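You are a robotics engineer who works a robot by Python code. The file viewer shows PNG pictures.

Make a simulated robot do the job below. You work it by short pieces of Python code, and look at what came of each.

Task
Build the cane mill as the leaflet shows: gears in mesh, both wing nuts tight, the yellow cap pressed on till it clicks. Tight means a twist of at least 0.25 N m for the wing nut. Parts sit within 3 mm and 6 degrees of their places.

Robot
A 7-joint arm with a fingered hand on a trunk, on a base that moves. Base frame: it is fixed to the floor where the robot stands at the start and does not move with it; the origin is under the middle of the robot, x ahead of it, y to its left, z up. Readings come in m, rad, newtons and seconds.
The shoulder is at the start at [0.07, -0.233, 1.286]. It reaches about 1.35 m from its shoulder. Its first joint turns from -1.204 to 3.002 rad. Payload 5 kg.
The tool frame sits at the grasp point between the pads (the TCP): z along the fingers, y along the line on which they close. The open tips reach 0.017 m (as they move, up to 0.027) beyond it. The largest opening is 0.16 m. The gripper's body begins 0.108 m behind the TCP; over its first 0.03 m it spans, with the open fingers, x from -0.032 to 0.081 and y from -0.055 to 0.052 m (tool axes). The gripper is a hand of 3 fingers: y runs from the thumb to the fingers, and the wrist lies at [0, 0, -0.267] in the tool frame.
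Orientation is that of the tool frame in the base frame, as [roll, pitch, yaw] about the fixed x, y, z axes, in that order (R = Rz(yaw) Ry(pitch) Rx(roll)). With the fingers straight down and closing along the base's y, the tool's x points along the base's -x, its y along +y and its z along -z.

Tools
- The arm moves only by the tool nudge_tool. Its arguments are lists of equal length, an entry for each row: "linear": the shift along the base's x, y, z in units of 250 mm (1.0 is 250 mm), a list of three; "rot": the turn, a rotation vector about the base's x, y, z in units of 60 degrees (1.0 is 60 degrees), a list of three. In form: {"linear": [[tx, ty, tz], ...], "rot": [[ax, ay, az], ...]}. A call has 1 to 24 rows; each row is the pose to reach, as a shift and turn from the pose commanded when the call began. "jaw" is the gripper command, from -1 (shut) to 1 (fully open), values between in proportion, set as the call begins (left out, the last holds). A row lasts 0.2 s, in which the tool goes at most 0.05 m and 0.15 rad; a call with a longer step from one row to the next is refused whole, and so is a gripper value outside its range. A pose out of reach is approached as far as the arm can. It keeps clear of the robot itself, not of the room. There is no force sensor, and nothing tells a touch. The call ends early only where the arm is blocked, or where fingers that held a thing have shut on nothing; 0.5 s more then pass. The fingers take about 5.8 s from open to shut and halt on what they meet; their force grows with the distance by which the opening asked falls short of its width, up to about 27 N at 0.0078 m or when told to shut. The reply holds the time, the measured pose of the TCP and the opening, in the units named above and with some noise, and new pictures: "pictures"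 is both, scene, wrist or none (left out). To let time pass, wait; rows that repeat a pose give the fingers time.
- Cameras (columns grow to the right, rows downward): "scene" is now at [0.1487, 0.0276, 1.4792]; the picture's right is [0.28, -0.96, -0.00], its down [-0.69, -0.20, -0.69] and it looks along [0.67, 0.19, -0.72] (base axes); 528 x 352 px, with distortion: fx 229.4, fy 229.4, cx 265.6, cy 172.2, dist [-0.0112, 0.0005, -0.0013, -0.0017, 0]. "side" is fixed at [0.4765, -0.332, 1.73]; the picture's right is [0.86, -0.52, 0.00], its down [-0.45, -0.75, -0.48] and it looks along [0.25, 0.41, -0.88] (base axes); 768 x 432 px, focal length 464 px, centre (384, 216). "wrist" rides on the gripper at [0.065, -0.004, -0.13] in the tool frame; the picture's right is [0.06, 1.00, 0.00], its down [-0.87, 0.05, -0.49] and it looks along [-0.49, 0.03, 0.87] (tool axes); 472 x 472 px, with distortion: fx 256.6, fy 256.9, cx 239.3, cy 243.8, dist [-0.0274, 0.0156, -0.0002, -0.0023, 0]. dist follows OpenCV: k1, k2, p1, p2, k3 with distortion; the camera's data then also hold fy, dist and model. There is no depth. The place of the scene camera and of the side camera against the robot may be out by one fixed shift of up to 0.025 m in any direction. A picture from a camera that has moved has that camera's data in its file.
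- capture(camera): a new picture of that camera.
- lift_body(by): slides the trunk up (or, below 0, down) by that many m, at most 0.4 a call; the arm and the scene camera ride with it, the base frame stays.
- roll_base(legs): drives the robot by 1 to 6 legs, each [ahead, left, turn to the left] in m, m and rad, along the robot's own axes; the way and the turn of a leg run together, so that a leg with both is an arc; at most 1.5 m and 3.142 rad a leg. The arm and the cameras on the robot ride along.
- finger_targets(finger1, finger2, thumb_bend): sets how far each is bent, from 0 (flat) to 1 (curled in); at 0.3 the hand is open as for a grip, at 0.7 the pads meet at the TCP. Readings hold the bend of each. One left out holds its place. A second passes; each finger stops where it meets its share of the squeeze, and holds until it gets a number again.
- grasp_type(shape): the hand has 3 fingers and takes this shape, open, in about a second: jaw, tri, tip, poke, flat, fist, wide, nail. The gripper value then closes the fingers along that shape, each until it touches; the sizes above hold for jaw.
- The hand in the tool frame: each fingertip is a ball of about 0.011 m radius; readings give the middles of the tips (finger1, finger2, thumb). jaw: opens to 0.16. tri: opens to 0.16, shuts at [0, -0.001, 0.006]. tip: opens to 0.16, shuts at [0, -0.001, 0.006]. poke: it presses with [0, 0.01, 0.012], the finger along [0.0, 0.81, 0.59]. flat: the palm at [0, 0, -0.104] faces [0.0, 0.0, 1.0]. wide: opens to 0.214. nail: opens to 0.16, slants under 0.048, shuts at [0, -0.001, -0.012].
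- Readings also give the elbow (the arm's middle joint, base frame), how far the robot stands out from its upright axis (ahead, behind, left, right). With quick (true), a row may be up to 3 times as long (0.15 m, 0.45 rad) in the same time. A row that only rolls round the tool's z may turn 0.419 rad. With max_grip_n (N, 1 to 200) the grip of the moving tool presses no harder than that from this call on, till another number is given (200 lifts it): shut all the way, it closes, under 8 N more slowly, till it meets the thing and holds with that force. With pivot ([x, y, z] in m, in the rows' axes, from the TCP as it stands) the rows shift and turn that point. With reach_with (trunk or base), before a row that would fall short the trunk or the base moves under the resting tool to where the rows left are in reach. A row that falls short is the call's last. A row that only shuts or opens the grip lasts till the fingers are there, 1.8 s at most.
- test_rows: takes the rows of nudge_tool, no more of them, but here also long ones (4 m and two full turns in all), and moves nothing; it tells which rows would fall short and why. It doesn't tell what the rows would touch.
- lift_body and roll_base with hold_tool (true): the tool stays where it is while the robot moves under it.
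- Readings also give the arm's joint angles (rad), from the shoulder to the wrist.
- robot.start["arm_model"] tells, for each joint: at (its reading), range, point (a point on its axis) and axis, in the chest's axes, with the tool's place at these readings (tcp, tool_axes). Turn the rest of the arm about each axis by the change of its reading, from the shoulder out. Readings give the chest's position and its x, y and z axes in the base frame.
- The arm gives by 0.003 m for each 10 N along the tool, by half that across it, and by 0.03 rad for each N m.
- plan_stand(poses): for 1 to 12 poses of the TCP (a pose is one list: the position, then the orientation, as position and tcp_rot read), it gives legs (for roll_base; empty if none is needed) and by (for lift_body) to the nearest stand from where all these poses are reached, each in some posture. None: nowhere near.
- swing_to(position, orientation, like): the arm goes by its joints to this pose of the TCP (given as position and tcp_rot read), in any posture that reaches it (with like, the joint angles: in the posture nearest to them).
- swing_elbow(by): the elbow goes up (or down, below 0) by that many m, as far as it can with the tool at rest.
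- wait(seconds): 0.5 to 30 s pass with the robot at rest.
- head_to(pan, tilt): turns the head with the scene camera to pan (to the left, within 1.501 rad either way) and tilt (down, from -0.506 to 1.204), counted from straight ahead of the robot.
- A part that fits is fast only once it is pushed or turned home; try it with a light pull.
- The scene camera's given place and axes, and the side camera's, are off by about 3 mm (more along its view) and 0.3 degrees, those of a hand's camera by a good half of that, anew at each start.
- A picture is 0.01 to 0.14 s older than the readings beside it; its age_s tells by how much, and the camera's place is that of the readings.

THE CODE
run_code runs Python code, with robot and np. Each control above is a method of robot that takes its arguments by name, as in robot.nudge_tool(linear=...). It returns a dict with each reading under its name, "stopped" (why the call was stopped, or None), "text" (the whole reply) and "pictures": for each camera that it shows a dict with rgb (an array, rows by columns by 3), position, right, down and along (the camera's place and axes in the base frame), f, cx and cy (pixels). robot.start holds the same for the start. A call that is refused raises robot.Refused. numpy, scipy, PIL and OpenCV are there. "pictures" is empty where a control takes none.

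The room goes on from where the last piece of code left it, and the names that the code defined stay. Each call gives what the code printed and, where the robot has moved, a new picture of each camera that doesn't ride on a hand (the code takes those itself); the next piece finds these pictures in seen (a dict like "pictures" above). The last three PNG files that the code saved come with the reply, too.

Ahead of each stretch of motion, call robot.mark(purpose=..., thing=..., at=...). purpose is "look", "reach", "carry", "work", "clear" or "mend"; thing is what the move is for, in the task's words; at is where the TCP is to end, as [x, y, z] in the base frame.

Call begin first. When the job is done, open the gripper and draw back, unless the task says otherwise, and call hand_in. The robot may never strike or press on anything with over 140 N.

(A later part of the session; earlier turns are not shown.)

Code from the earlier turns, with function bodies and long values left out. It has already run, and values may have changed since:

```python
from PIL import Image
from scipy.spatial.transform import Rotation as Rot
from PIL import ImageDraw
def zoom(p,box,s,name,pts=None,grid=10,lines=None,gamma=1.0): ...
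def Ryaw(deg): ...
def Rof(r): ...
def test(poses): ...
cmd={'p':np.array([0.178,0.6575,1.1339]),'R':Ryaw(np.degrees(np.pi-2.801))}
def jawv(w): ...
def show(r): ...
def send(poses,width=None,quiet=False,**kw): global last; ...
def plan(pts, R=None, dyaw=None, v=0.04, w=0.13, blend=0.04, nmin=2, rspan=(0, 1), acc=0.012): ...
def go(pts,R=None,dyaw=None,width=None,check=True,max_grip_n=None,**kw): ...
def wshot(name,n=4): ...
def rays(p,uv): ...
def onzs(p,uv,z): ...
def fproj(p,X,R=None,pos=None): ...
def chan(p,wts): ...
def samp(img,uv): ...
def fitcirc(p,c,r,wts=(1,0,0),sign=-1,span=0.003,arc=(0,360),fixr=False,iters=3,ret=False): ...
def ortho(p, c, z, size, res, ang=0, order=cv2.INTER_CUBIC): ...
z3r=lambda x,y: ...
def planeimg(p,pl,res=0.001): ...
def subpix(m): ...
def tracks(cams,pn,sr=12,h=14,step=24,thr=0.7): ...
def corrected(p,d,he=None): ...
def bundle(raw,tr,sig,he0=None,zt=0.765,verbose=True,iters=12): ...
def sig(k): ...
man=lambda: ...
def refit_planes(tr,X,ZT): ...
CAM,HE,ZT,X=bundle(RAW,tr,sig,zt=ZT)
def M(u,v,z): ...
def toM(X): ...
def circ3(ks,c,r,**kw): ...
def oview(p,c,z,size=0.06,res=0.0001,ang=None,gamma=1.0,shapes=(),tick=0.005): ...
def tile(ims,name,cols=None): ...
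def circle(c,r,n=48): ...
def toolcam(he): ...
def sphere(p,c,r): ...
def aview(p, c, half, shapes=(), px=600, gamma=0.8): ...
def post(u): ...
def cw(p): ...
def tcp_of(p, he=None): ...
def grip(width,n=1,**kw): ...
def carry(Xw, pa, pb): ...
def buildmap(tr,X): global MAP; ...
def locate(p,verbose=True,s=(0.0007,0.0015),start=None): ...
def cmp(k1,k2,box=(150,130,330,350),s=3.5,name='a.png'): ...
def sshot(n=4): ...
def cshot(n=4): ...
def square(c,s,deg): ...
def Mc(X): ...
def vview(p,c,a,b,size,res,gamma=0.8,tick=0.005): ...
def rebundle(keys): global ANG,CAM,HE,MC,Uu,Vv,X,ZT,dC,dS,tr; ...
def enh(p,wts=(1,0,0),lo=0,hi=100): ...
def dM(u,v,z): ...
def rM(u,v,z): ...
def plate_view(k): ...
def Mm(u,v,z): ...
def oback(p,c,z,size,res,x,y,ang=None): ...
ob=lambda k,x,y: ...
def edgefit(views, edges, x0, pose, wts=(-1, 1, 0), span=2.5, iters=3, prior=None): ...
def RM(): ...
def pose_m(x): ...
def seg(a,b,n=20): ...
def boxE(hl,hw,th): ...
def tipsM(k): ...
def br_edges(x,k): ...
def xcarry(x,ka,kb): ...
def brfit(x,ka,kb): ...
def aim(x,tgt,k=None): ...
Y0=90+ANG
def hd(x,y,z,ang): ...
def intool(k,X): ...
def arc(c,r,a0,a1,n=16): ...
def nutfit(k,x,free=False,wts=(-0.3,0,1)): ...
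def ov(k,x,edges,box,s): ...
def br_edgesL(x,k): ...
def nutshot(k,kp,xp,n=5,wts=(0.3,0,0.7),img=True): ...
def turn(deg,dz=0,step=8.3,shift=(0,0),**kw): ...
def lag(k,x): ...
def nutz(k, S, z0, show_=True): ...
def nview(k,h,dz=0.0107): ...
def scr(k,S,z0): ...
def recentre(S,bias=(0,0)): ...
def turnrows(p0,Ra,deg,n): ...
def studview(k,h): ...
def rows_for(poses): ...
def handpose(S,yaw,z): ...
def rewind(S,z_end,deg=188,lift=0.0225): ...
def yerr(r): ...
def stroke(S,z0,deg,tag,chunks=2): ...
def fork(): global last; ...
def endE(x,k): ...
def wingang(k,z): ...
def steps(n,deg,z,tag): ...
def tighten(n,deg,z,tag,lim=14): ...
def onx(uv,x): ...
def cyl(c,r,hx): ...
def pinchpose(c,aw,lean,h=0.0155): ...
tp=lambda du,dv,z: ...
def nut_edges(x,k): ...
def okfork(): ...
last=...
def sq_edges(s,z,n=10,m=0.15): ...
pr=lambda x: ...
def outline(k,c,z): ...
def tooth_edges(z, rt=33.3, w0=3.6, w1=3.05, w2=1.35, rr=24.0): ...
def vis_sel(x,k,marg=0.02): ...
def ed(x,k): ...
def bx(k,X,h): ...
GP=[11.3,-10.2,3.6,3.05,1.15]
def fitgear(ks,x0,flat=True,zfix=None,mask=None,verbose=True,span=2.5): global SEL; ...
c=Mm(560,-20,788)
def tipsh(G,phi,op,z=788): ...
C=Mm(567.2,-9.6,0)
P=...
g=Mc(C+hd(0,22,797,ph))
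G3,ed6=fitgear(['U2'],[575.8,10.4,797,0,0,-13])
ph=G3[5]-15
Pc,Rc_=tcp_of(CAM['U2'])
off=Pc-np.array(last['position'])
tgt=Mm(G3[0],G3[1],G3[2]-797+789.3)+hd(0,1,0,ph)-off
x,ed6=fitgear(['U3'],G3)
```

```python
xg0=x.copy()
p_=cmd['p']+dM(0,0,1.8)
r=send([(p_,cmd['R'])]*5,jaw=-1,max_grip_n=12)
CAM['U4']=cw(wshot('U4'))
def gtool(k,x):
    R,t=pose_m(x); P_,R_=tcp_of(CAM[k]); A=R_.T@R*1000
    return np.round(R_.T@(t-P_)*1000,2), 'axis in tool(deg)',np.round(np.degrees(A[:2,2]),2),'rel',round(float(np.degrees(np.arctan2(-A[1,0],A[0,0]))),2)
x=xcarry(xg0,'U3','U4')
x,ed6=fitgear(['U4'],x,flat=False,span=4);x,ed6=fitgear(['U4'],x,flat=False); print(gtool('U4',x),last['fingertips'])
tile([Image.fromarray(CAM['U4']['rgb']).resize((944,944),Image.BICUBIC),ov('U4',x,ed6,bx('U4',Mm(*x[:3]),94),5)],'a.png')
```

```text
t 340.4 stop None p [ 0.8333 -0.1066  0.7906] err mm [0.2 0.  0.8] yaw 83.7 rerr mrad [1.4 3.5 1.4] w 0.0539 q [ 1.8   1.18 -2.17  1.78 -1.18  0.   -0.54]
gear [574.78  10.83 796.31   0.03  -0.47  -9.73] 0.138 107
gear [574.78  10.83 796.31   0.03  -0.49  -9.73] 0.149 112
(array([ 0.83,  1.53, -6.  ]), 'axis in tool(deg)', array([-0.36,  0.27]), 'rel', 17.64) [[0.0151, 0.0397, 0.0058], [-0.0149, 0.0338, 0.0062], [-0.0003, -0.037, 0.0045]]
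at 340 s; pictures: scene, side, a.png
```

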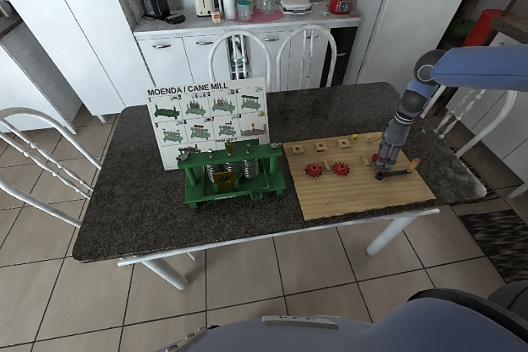

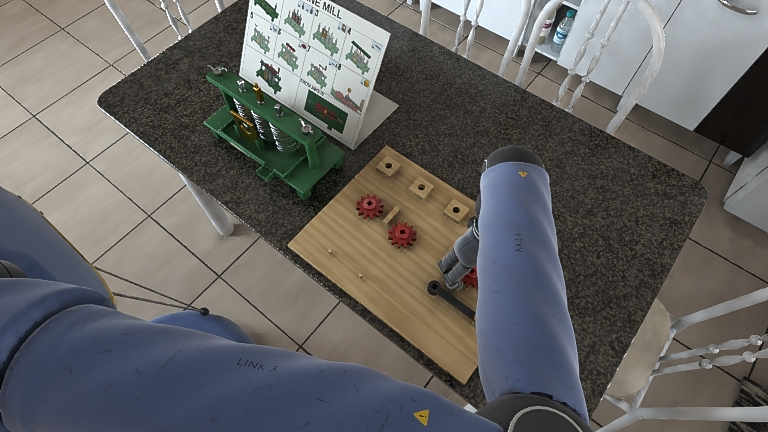

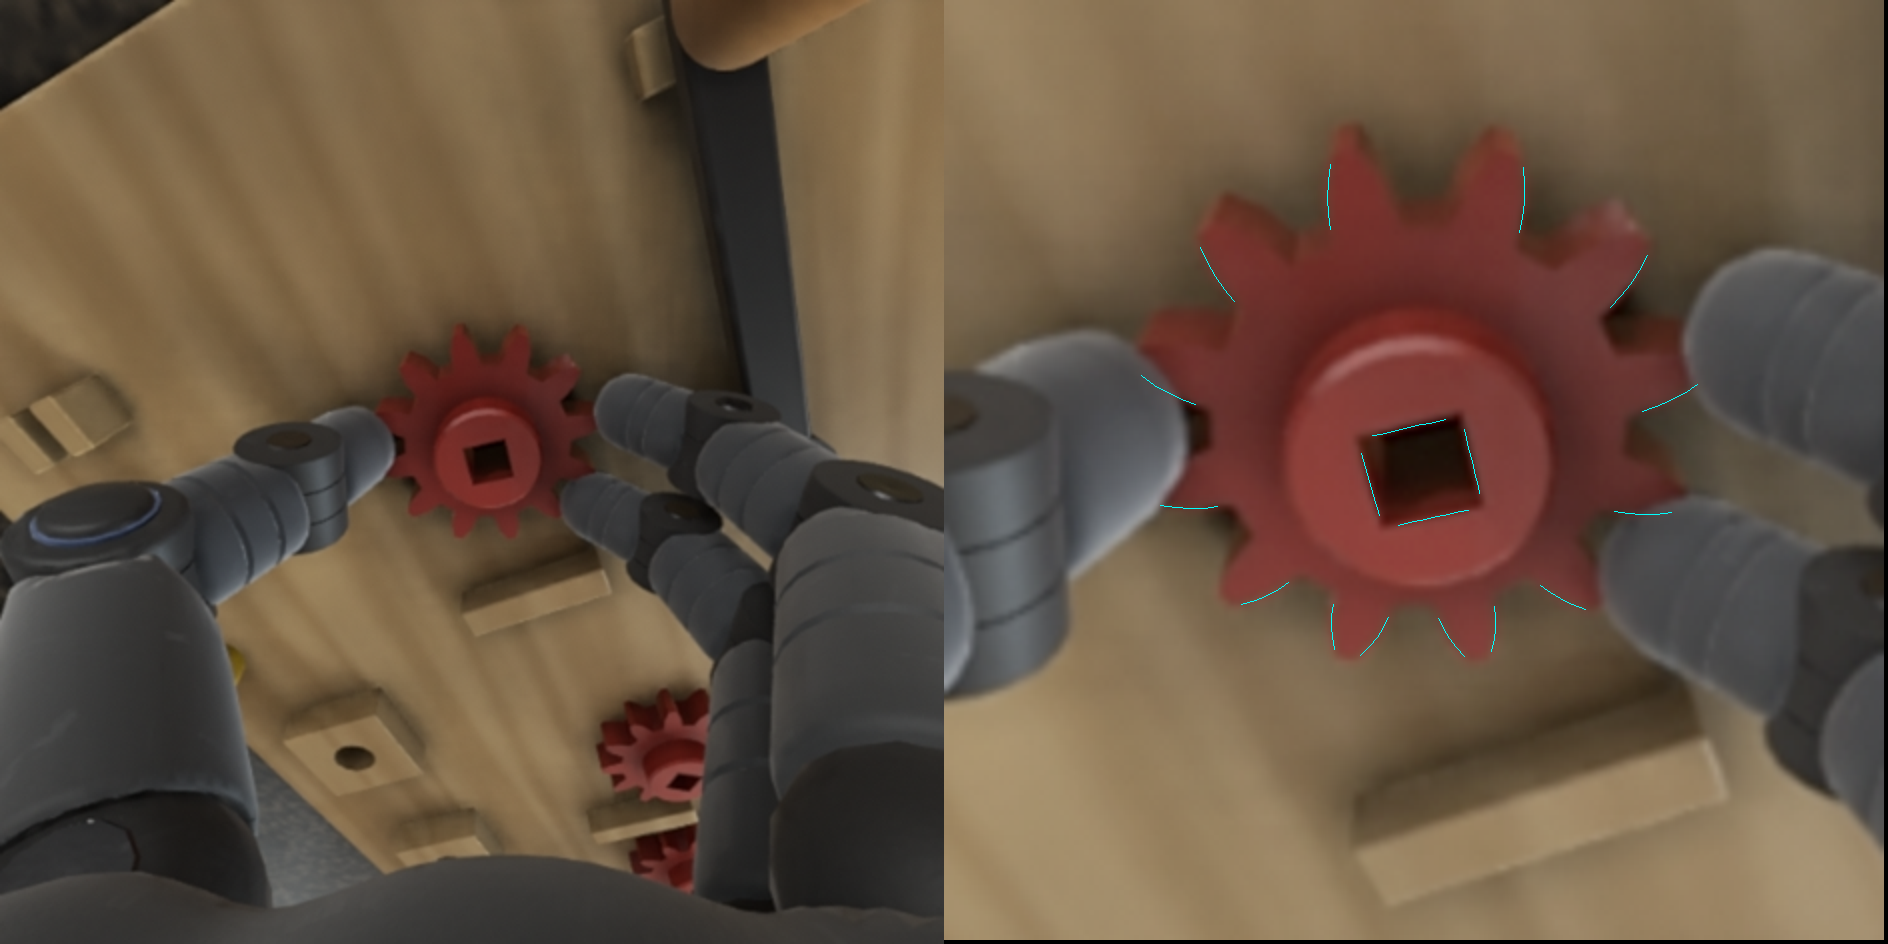

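```python
xg=x.copy()
robot.mark(purpose="carry",thing="gear",at=[float(v) for v in Mm(58,0,956)])
r=go([cmd['p']+dM(0,0,28)],v=0.012,acc=0.005)
CAM['U5']=cw(wshot('U5'))
x=xcarry(xg,'U4','U5')
x,ed6=fitgear(['U5'],x,flat=False,span=4);x,ed6=fitgear(['U5'],x,flat=False); print(gtool('U5',x),last['fingertips'])
tile([Image.fromarray(CAM['U5']['rgb']).resize((944,944),Image.BICUBIC),ov('U5',x,ed6,bx('U5',Mm(*x[:3]),94),5)],'a.png')
```

```text
t 341.5 stop stopped in row 4: the held thing left the tool; the commanded pose is now the measured one p [ 0.832  -0.1069  0.8182] err mm [-1.1 -0.3  0.4] yaw 83.6 rerr mrad [-0.9  0.7 -0.6] w 0.0304 q [ 1.86  1.18 -2.18  1.81 -1.21  0.02 -0.53]
t: 341.5
position: [0.832, -0.1069, 0.8182]
tcp_rot: [3.141, -0.001, -1.682]
grip_width: 0.0304
shape: jaw
bend: [0.63, 0.65, 0.63]
fingertips: [[0.0146, 0.0239, 0.0054], [-0.0145, 0.0215, 0.0043], [-0.0005, -0.0225, 0.0029]]
joint angles: [1.862, 1.185, -2.183, 1.81, -1.213, 0.019, -0.527]
elbow: [0.5547, -0.3969, 1.3314]
joints allow a turn about the tool's z of: [3.491, -2.443]
trunk travel left (down, up): [-0.674, 0.266]
robot x, y, heading: [0.0214, 0.2061, 0.338]
stands out: [0.741, 0.28, 0.28, 0.843]
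chest position: [0.026, 0.1963, 1.2824]
chest axes: [[0.943, 0.3328, -0.0035], [-0.3328, 0.943, 0.0058], [0.0052, -0.0043, 1.0]]
head pan, tilt: [-0.15, 0.901]
stopped in row 4: the held thing left the tool; the commanded pose is now the measured one
Traceback (most recent call last):
  File "code105", line 3, in <module>
    r=go([cmd['p']+dM(0,0,28)],v=0.012,acc=0.005)
  File "code9", line 61, in go
    if r['stopped']: raise RuntimeError('stopped')
                     ^^^^^^^^^^^^^^^^^^^^^^^^^^^^^
RuntimeError: stopped
at 342 s; pictures: scene, side
```

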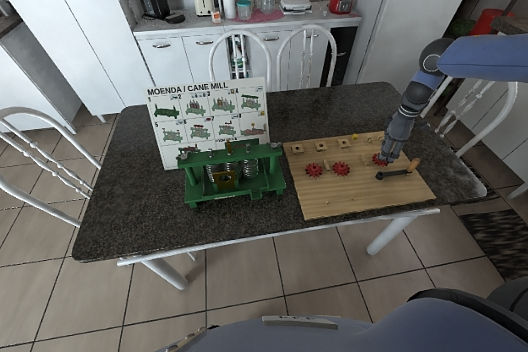

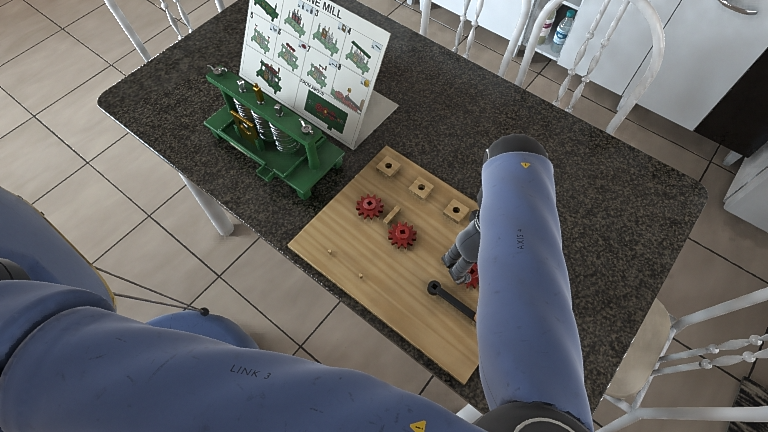

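```python
def resync():
    cmd['p']=np.array(last['position']); cmd['R']=Rot.from_euler('xyz',last['tcp_rot']).as_matrix()
resync()
CAM['U5']=locate(wshot('U5'))
tile([Image.fromarray(CAM['U5']['rgb']).resize((944,944),Image.BICUBIC),oview(CAM['U5'],Mm(*xg[:3]),0.797,0.09,0.0001,gamma=0.7)],'a.png')
pc=cshot(); ps=sshot()
tile([aview(pc,Mm(575,10,830),0.08,px=800),aview(ps,Mm(575,10,830),0.08,px=800)],'b.png')
```

```text
locate n 13 med 0.08 d [-0.5  0.6 -0.7 -1.1  0.5  1.3] | tcpM [575.   11.3 818.1] tcp-cmd [ 0.6 -0.4 -0.1] rot [-1.   0.2  0.2]
at 342 s; pictures: a.png, b.png
```

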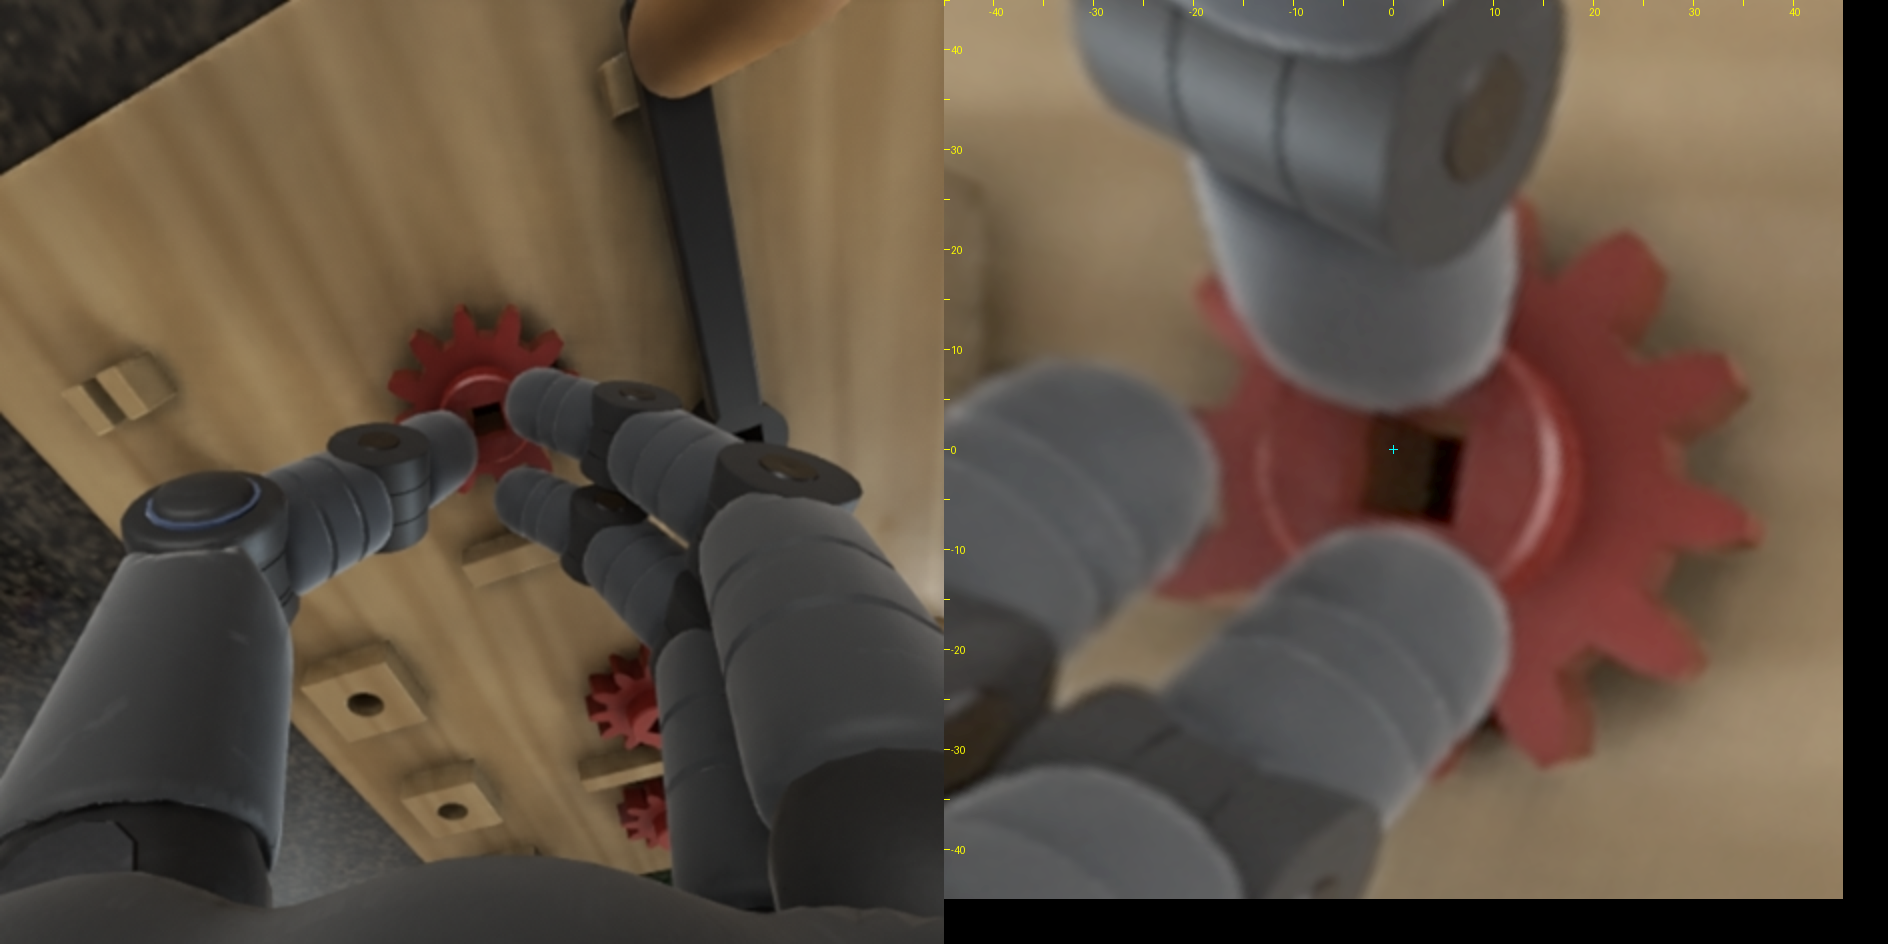

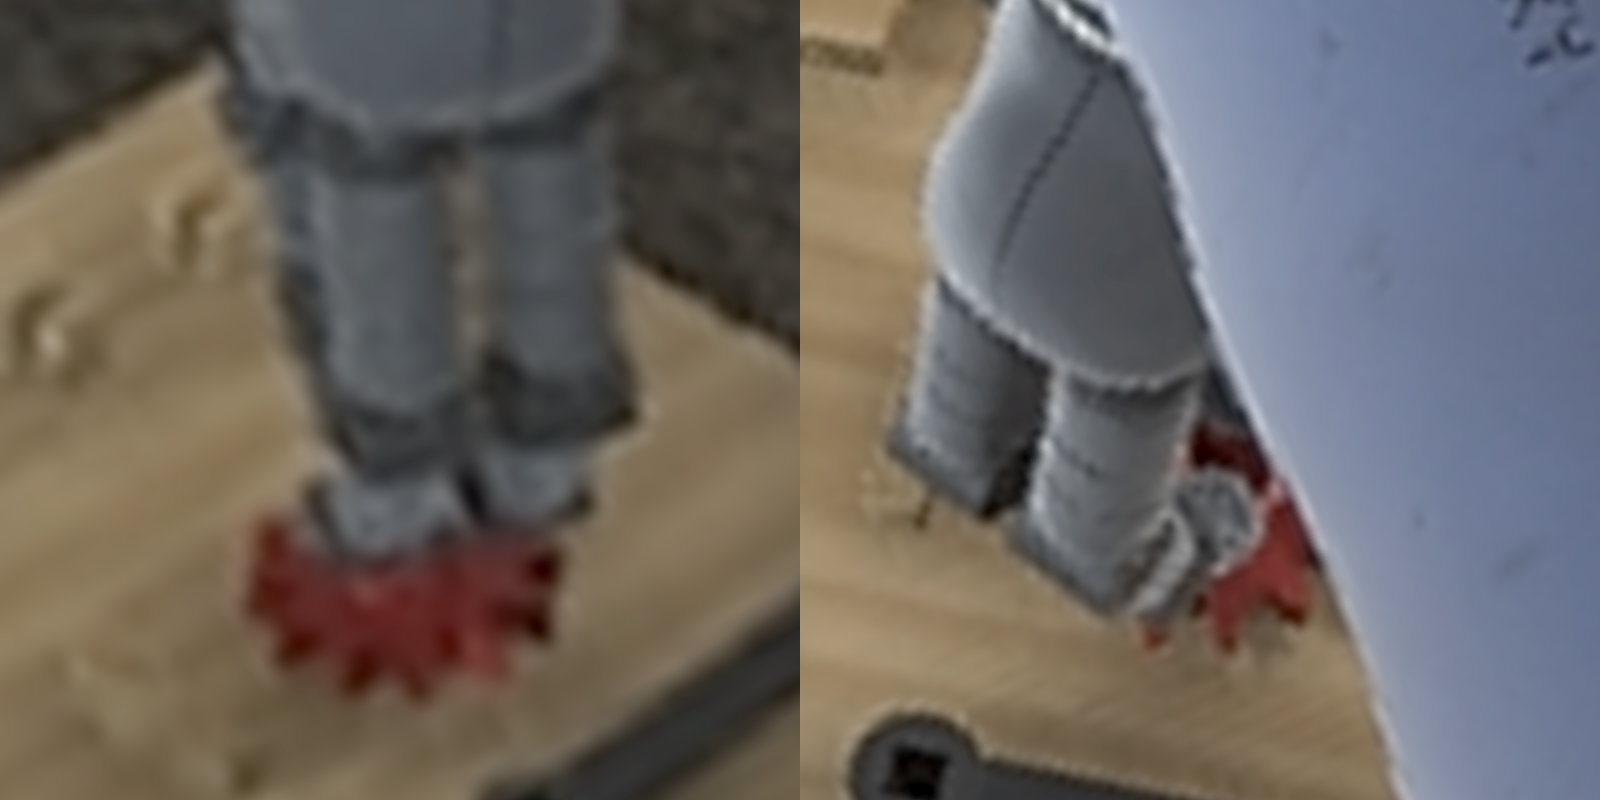

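```python
robot.mark(purpose="mend",thing="gear",at=[float(v) for v in Mm(577,9,790)])
last=robot.grasp_type(shape='nail'); print(last['text'][:400])
CAM['V0']=cw(wshot('V0'))
r=grip(0.042,n=3)
print(r['fingertips'],r['bend'])
CAM['V']=locate(wshot('V'))
tile([Image.fromarray(CAM[k]['rgb']).resize((944,944),Image.BICUBIC) for k in ['V0','V']],'a.png')
pc=cshot(); ps=sshot()
tile([aview(pc,Mm(575,10,840),0.08,px=800),aview(ps,Mm(575,10,840),0.08,px=800)],'b.png')
```

```text
t: 343.3
position: [0.8319, -0.107, 0.8179]
tcp_rot: [3.139, -0.001, -1.682]
grip_width: 0.16
shape: nail
bend: [0.32, 0.31, 0.32]
fingertips: [[0.0147, 0.0869, 0.0078], [-0.0152, 0.0868, 0.0082], [-0.0004, -0.0867, 0.0077]]
joint angles: [1.862, 1.183, -2.185, 1.808, -1.213, 0.021, -0.527]
elbow: [0.5557, -0.3988, 1.3302]
trunk travel left (down, up): [-0.674, 0.266]
robot x, y, heading: [0.0214,
t 347.3 stop None p [ 0.8331 -0.107   0.8164] err mm [ 1.1 -0.1 -1.8] yaw 83.6 rerr mrad [ 0.2  2.  -0. ] w 0.0401 q [ 1.86  1.18 -2.18  1.81 -1.22  0.02 -0.53]
[[0.0153, 0.0306, -0.012], [-0.0149, 0.0308, -0.0118], [0.0003, -0.0328, -0.0125]] [0.64, 0.64, 0.5]
locate n 20 med 0.09 d [ 0.3  0.4  0.4  0.4 -0.8 -0.3] | tcpM [575.7  11.6 817.5] tcp-cmd [ 1.1 -0.9 -0.7] rot [ 0.1 -0.2  1. ]
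at 347 s; pictures: scene, side, a.png, b.png
```

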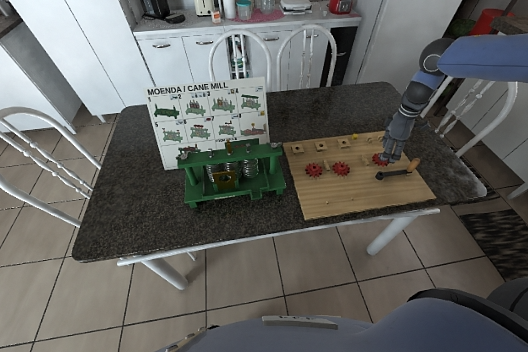

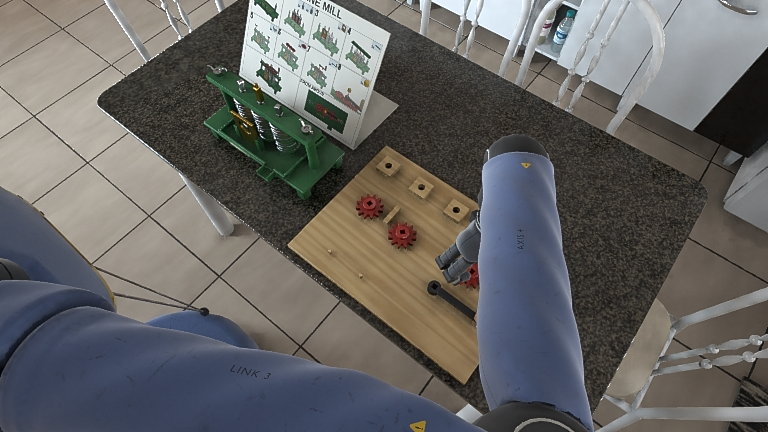

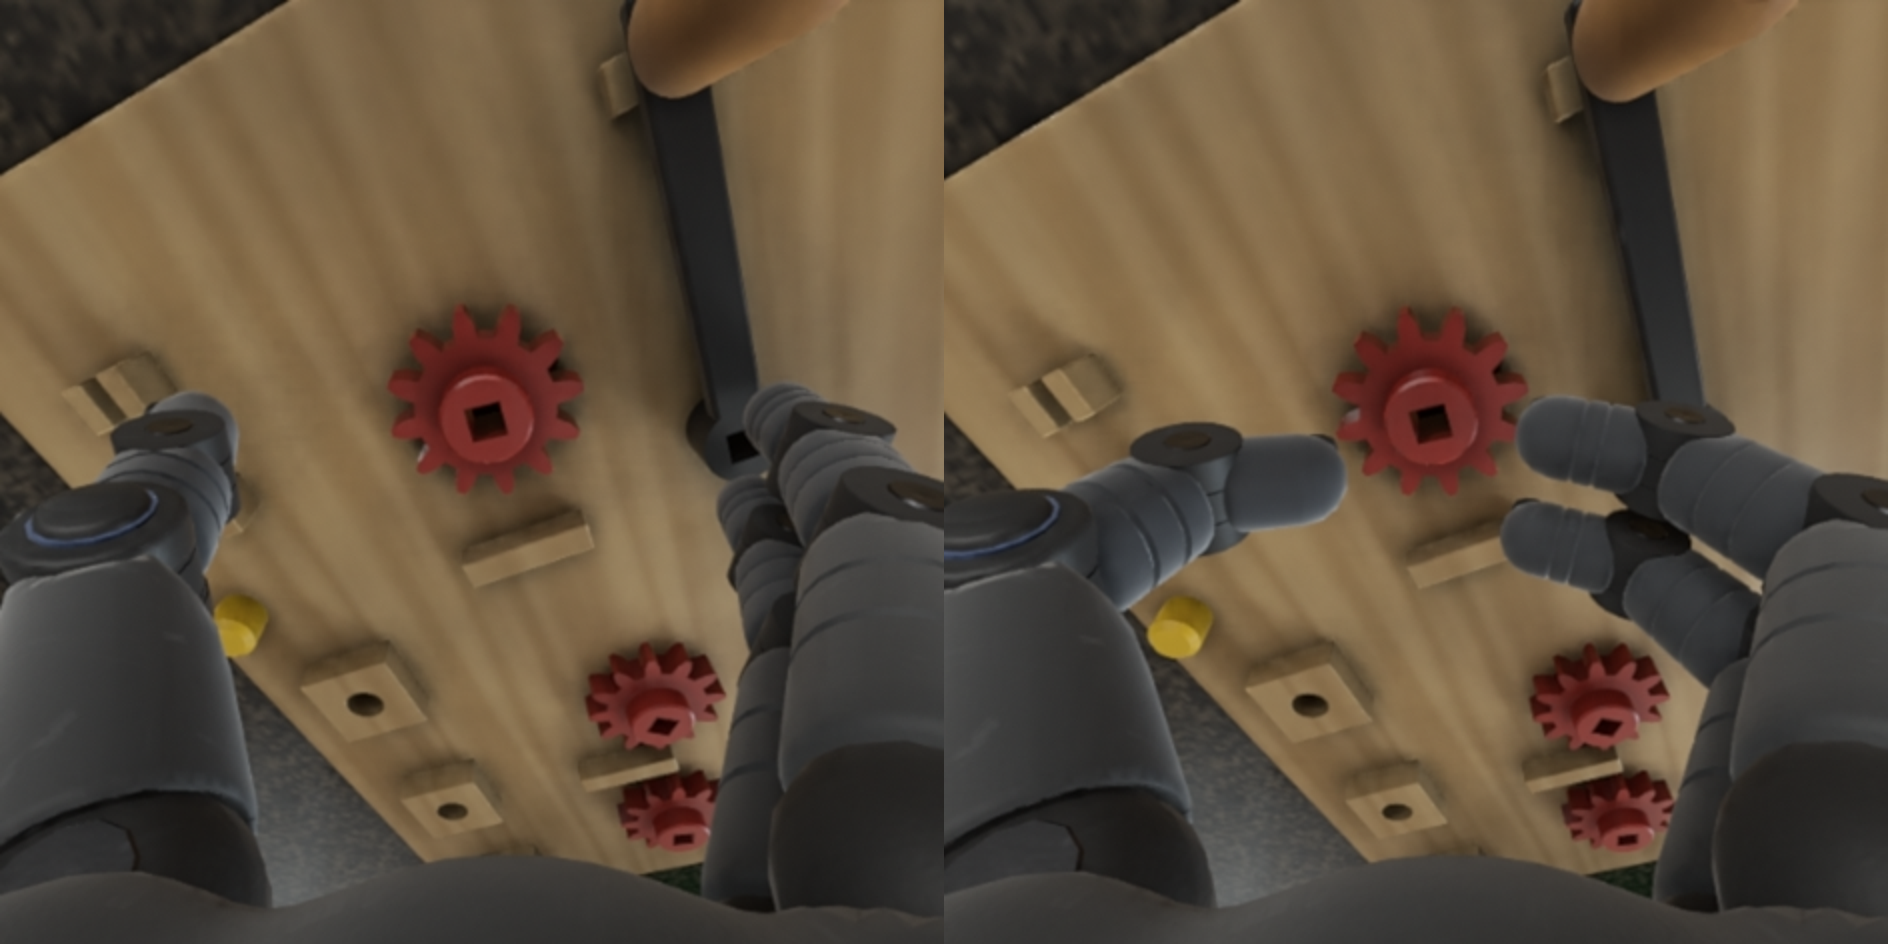

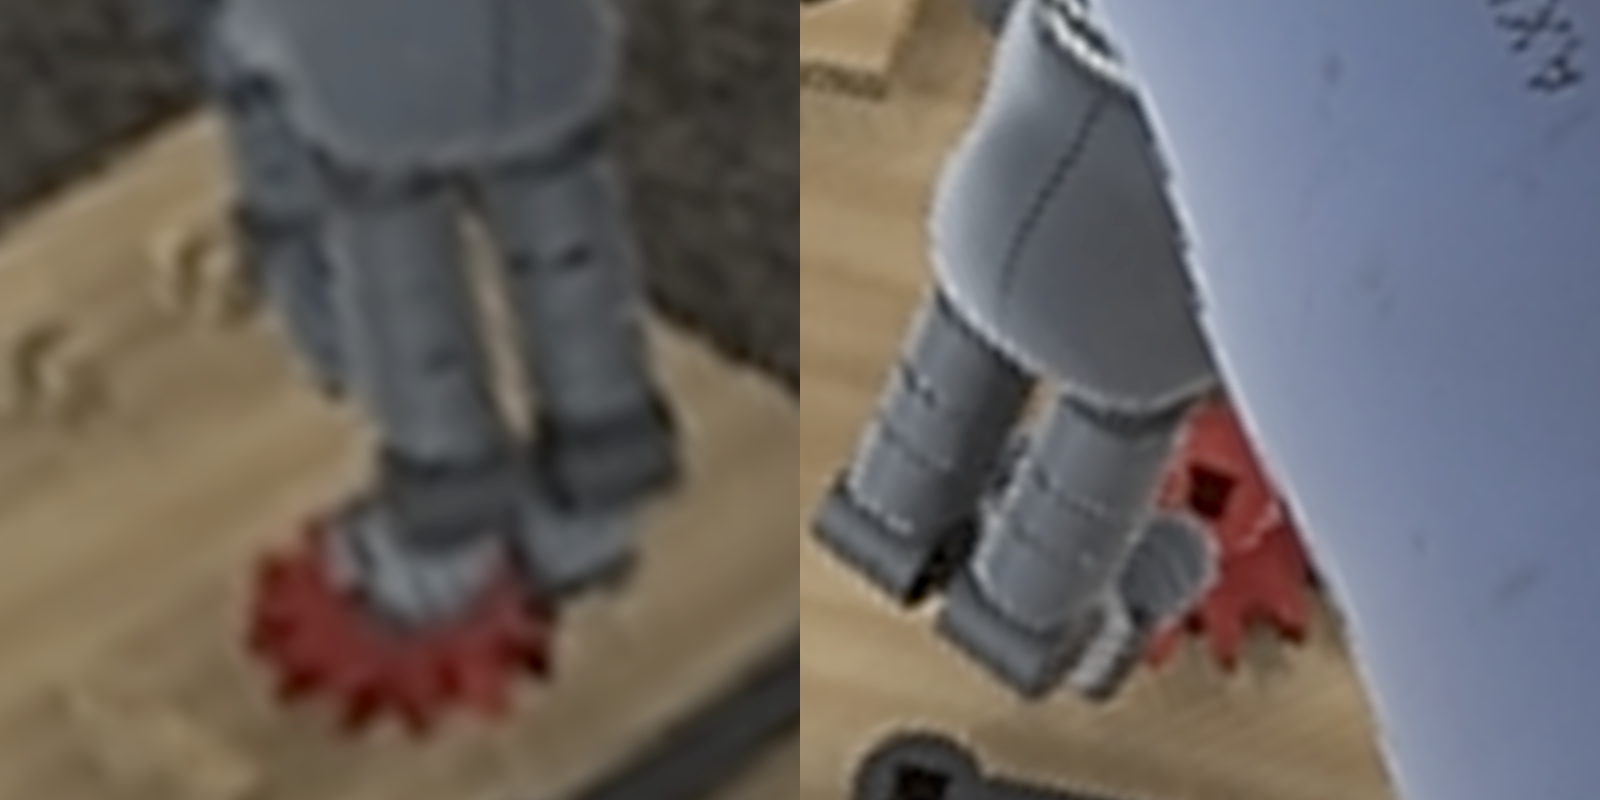

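```python
def toolview(k,x,yc,zc,size=(0.07,0.05),res=0.00008,circ=None,gamma=0.6):
    P_,R_=tcp_of(CAM[k]); c=P_+R_@np.array([x,yc,zc])/1000
    im=vview(CAM[k],c,R_[:,1],-R_[:,2],size,res,gamma=gamma)
    if circ:
        d=ImageDraw.Draw(im); w_,h=im.size
        for (y,z,r_) in circ:
            X=w_/2+(y-yc)/1000/res; Y=h/2+(z-zc)/1000/res; rr=r_/1000/res; d.ellipse([X-rr,Y-rr,X+rr,Y+rr],outline=(0,255,255))
    return im
k='V'; P_,R_=tcp_of(CAM[k]); T=np.array(last['fingertips'])
def sph(k,c,r_):
    d=c-CAM[k]['position']; d/=np.linalg.norm(d); a=np.cross(d,[0,0,1]); a/=np.linalg.norm(a); b=np.cross(d,a); t=np.linspace(0,2*np.pi,49)
    return c+r_*(np.cos(t)[:,None]*a+np.sin(t)[:,None]*b)
L=[fproj(CAM[k],sph(k,P_+R_@t,0.011)) for t in T]
tile([zoom(CAM[k],(130,180,380,310),7,'t.jpg',grid=10,gamma=0.6),zoom(CAM[k],(130,180,380,310),7,'t.jpg',grid=10,lines=L,gamma=0.6)],'a.png',1)
G3,ed6=fitgear(['V'],[577,9,797,0,0,-8]); print(gtool('V',G3))
```

```text
gear [575.48  10.08 795.8   -0.    -0.    -8.84] 0.15 113
(array([ 0.53,  1.44, 21.75]), 'axis in tool(deg)', array([0.05, 0.02]), 'rel', 18.48)
at 347 s; pictures: a.png
```

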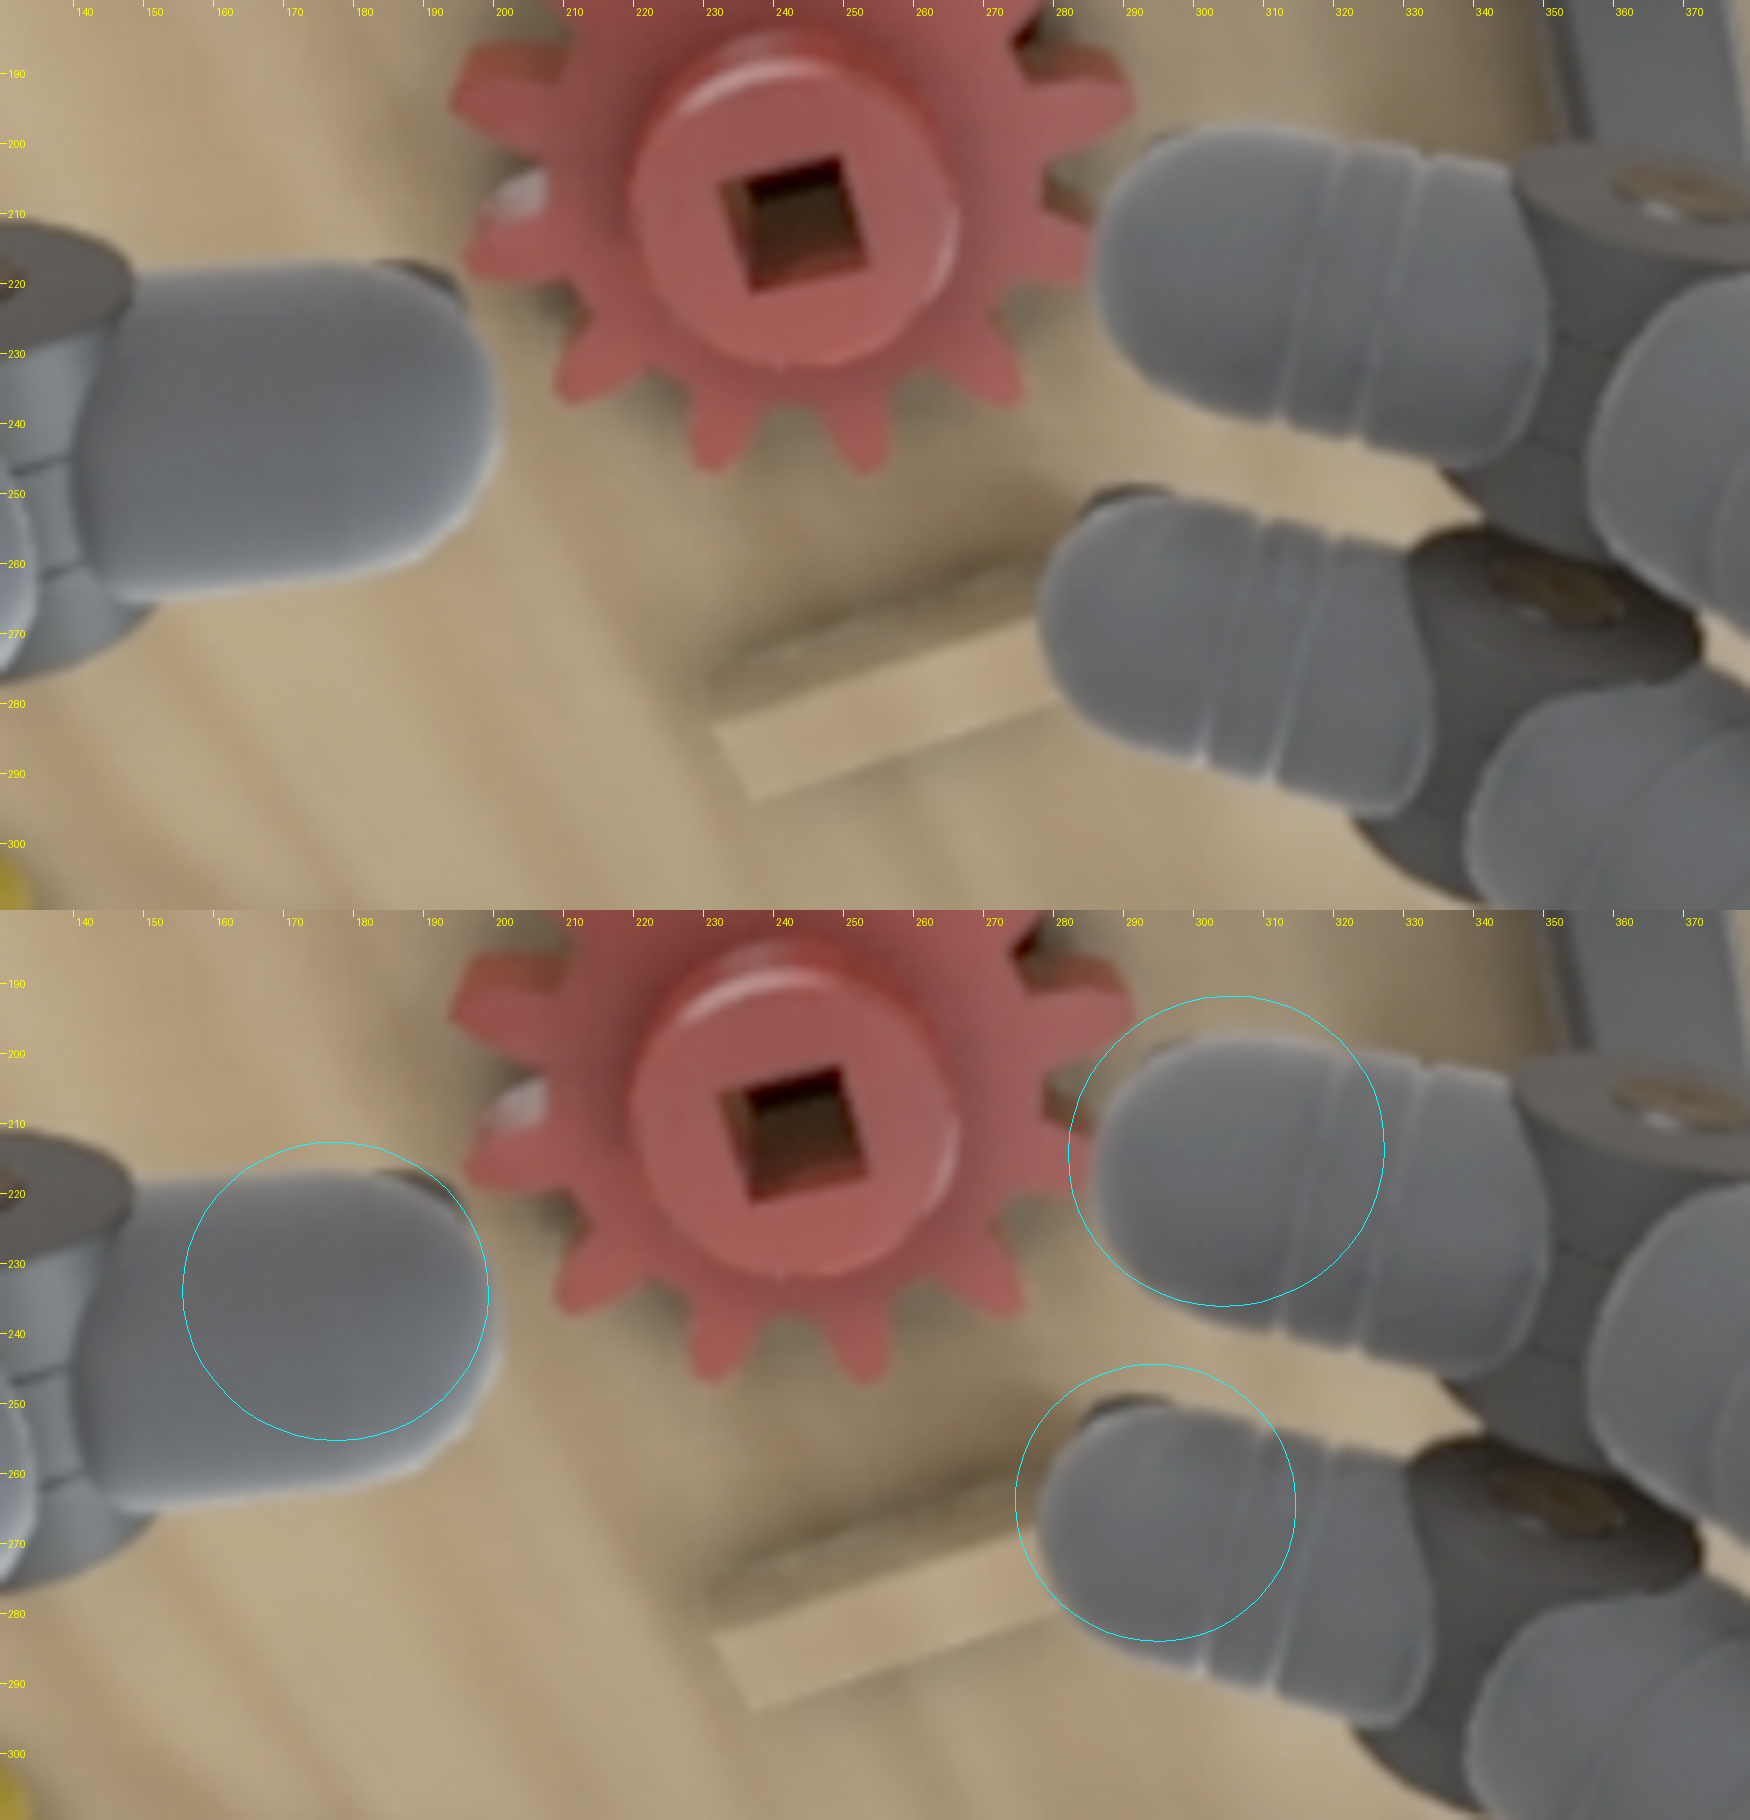

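```python
tgt=np.array(last['position'])+dM(0,0,-29.8)
r=go([tgt],v=0.012,acc=0.005)
CAM['V1']=cw(wshot('V1')); x,ed6=fitgear(['V1'],G3,span=4); x,ed6=fitgear(['V1'],x); print(gtool('V1',x),last['fingertips'])
if abs(gtool('V1',x)[0][2]+9)<1.8:
    r=send([(cmd['p'].copy(),cmd['R'].copy())],jaw=-1,max_grip_n=8)
    CAM['V2']=cw(wshot('V2')); x,ed6=fitgear(['V2'],x,flat=False,span=3); print(gtool('V2',x),last['fingertips'])
    tile([ov(k,x,ed6,(130,160,380,310),6) for k in ['V1','V2']],'a.png',1)
else: tile([ov(k,x,ed6,(130,160,380,310),6) for k in ['V1']],'a.png',1)
```

```text
t 348.5 stop None p [ 0.8333 -0.1062  0.7867] err mm [0.2 0.8 0.1] yaw 83.6 rerr mrad [ 0.2  2.  -0. ] w 0.0401 q [ 1.81  1.17 -2.18  1.78 -1.17  0.   -0.54]
gear [573.97   9.17 796.29  -0.    -0.    -8.94] 0.183 105
gear [573.94   9.19 796.21  -0.    -0.    -8.95] 0.155 105
(array([  0.84,   2.12, -10.13]), 'axis in tool(deg)', array([0.03, 0.16]), 'rel', 18.4) [[0.0153, 0.0306, -0.012], [-0.0149, 0.0308, -0.0118], [0.0003, -0.0328, -0.0125]]
t 350.1 stop None p [ 0.8334 -0.106   0.7869] err mm [0.3 1.  0.3] yaw 83.6 rerr mrad [ 0.2  2.  -0. ] w 0.0194 q [ 1.81  1.17 -2.18  1.78 -1.17  0.   -0.54]
gear [574.4    9.82 795.45  -0.11  -4.03  -8.98] 0.39 92
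(array([ 1.21,  1.42, -9.15]), 'axis in tool(deg)', array([-3.84,  1.33]), 'rel', 18.37) [[0.0152, 0.0212, -0.0121], [-0.0154, 0.0186, -0.0121], [0.0008, -0.0228, -0.0128]]
Traceback (most recent call last):
  File "code109", line 7, in <module>
    tile([ov(k,x,ed6,(130,160,380,310),6) for k in ['V1','V2']],'a.png',1)
          ~~^^^^^^^^^^^^^^^^^^^^^^^^^^^^^
  File "code59", line 16, in ov
    R,t=pose_m(x); return zoom(CAM[k],box,s,'t.jpg',grid=0,lines=[fproj(CAM[k],E@R.T+t) for E in edges(x,k)],gamma=0.8)
                                                                                                 ~~~~~^^^^^
  File "code99", line 10, in ed6
    T=tooth_edges(GP[1],33.3,*GP[2:]); return sq_edges(GP[0],0)+[T[j][0] for j in SEL[k]]
                                                                                  ~~~^^^
KeyError: 'V1'
at 350 s; pictures: scene, side
```

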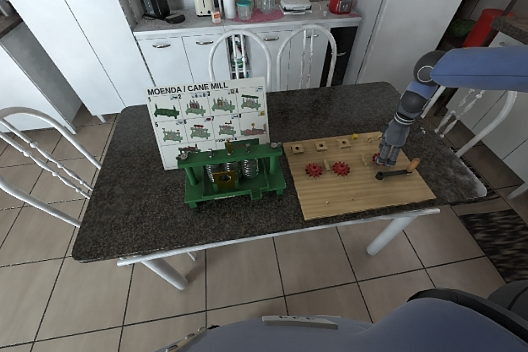

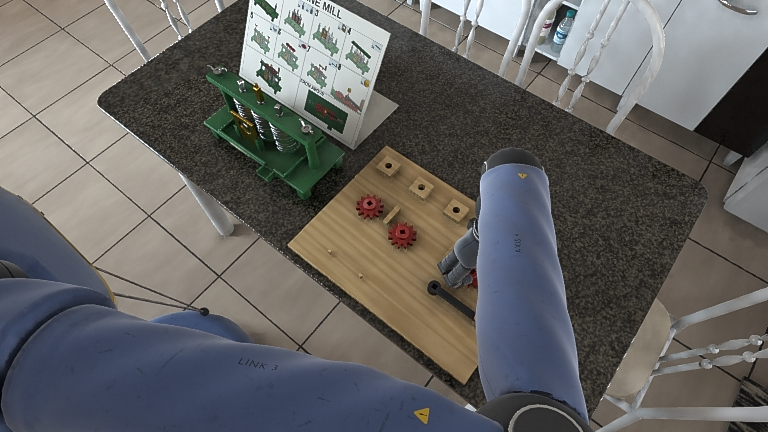

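```python
def occl(k,X,marg=1.0):
    P_,R_=tcp_of(CAM[k]); o=R_.T@(CAM[k]['position']-P_)*1000; Y=(np.atleast_2d(X)-P_)@R_*1000; d=Y-o; L=np.linalg.norm(d,axis=1); d/=L[:,None]
    T=np.array(CAM[k]['read']['fingertips'])*1000; out=np.zeros(len(Y),bool); nail=CAM[k]['read']['shape']=='nail'
    for i,t in enumerate(T):
        sg=-1 if i==2 else 1; r_=(11.5 if i==2 else 10)+marg
        for s in np.linspace(0,1,12):
            c=t+[0,0,-4.5]+s*np.array([0,sg*(45 if nail else 35),-18 if nail else -35]); w=c-o; al=d@w
            out|=(np.sqrt(np.maximum(w@w-al**2,0))<r_+4*s)&(al<L+8)
    return out
def gear_edges(k,x0):
    R,t=pose_m(np.array(x0)); cp=np.linalg.solve(R,CAM[k]['position']-t); E_=list(sq_edges(GP[0],0))
    for (E,N),(Eb,_) in zip(tooth_edges(GP[1],33.3,*GP[2:]),tooth_edges(GP[1]-12,33.3,*GP[2:])):
        d=cp-E.mean(0); d/=np.linalg.norm(d); er=E.mean(0)*[1,1,0]; er/=np.linalg.norm(er)
        if d@N<-0.02: E_.append(E)
        elif d@N>0.02 and d@er>0.1: E_.append(Eb)
    for i in range(12):
        a=30*i+15; er=np.array([np.cos(np.radians(a)),np.sin(np.radians(a)),0]); d=cp-er*23.6; d/=np.linalg.norm(d)
        if d@er<-0.35: E_.append(arc([0,0,GP[1]],RR,a-3,a+3,4))
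    return [E for E in E_ if not occl(k,E@R.T+t).any()]
RR=23.6
def fitgear(k,x0,flat=False,span=2.5,wts=(1,-1,0),verbose=True,rep=2):
    x=np.array(x0,float)
    for _ in range(rep):
        E_=gear_edges(k,x)
        x,e,n=edgefit([k],lambda x,k:E_,x,pose_m,wts=wts,prior=lambda x:np.r_[(x[3]-x0[3])*(100 if flat else 0.05),(x[4]-x0[4])*(100 if flat else 0.05),(x[2]-x0[2])*0.05],span=span); span=2.0
    if verbose: print(k,'gear',np.round(x,2),round(e,3),n,gtool(k,x))
    return x
def gview(k,x,box=(130,150,380,310),s=6): return ov(k,x,lambda x,k:gear_edges(k,x),box,s)
for k,x0 in [('U3',xg0),('V',G3),('V1',[573.94,9.19,796.21,0,0,-8.95]),('V2',[573.94,9.5,796.21,0,0,-8.95])]:
    x=fitgear(k,x0)
tile([gview('V2',x)],'a.png')
```

```text
U3 gear [575.83  10.4  797.39   0.12  -0.06 -12.38] 0.217 144 (array([ 0.58,  1.3 , -6.11]), 'axis in tool(deg)', array([0.11, 0.41]), 'rel', 14.88)
V gear [575.54  10.06 796.11   0.01  -0.03  -8.86] 0.164 140 (array([ 0.59,  1.43, 21.44]), 'axis in tool(deg)', array([0.02, 0.05]), 'rel', 18.47)
V1 gear [574.08   9.11 796.61   0.34   0.08  -8.94] 0.206 137 (array([  1.  ,   2.13, -10.53]), 'axis in tool(deg)', array([0.22, 0.46]), 'rel', 18.41)
V2 gear [574.51   9.96 796.25   0.16   0.47  -9.18] 0.264 105 (array([ 1.25,  1.25, -9.95]), 'axis in tool(deg)', array([0.51, 0.18]), 'rel', 18.19)
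at 350 s; pictures: a.png
```

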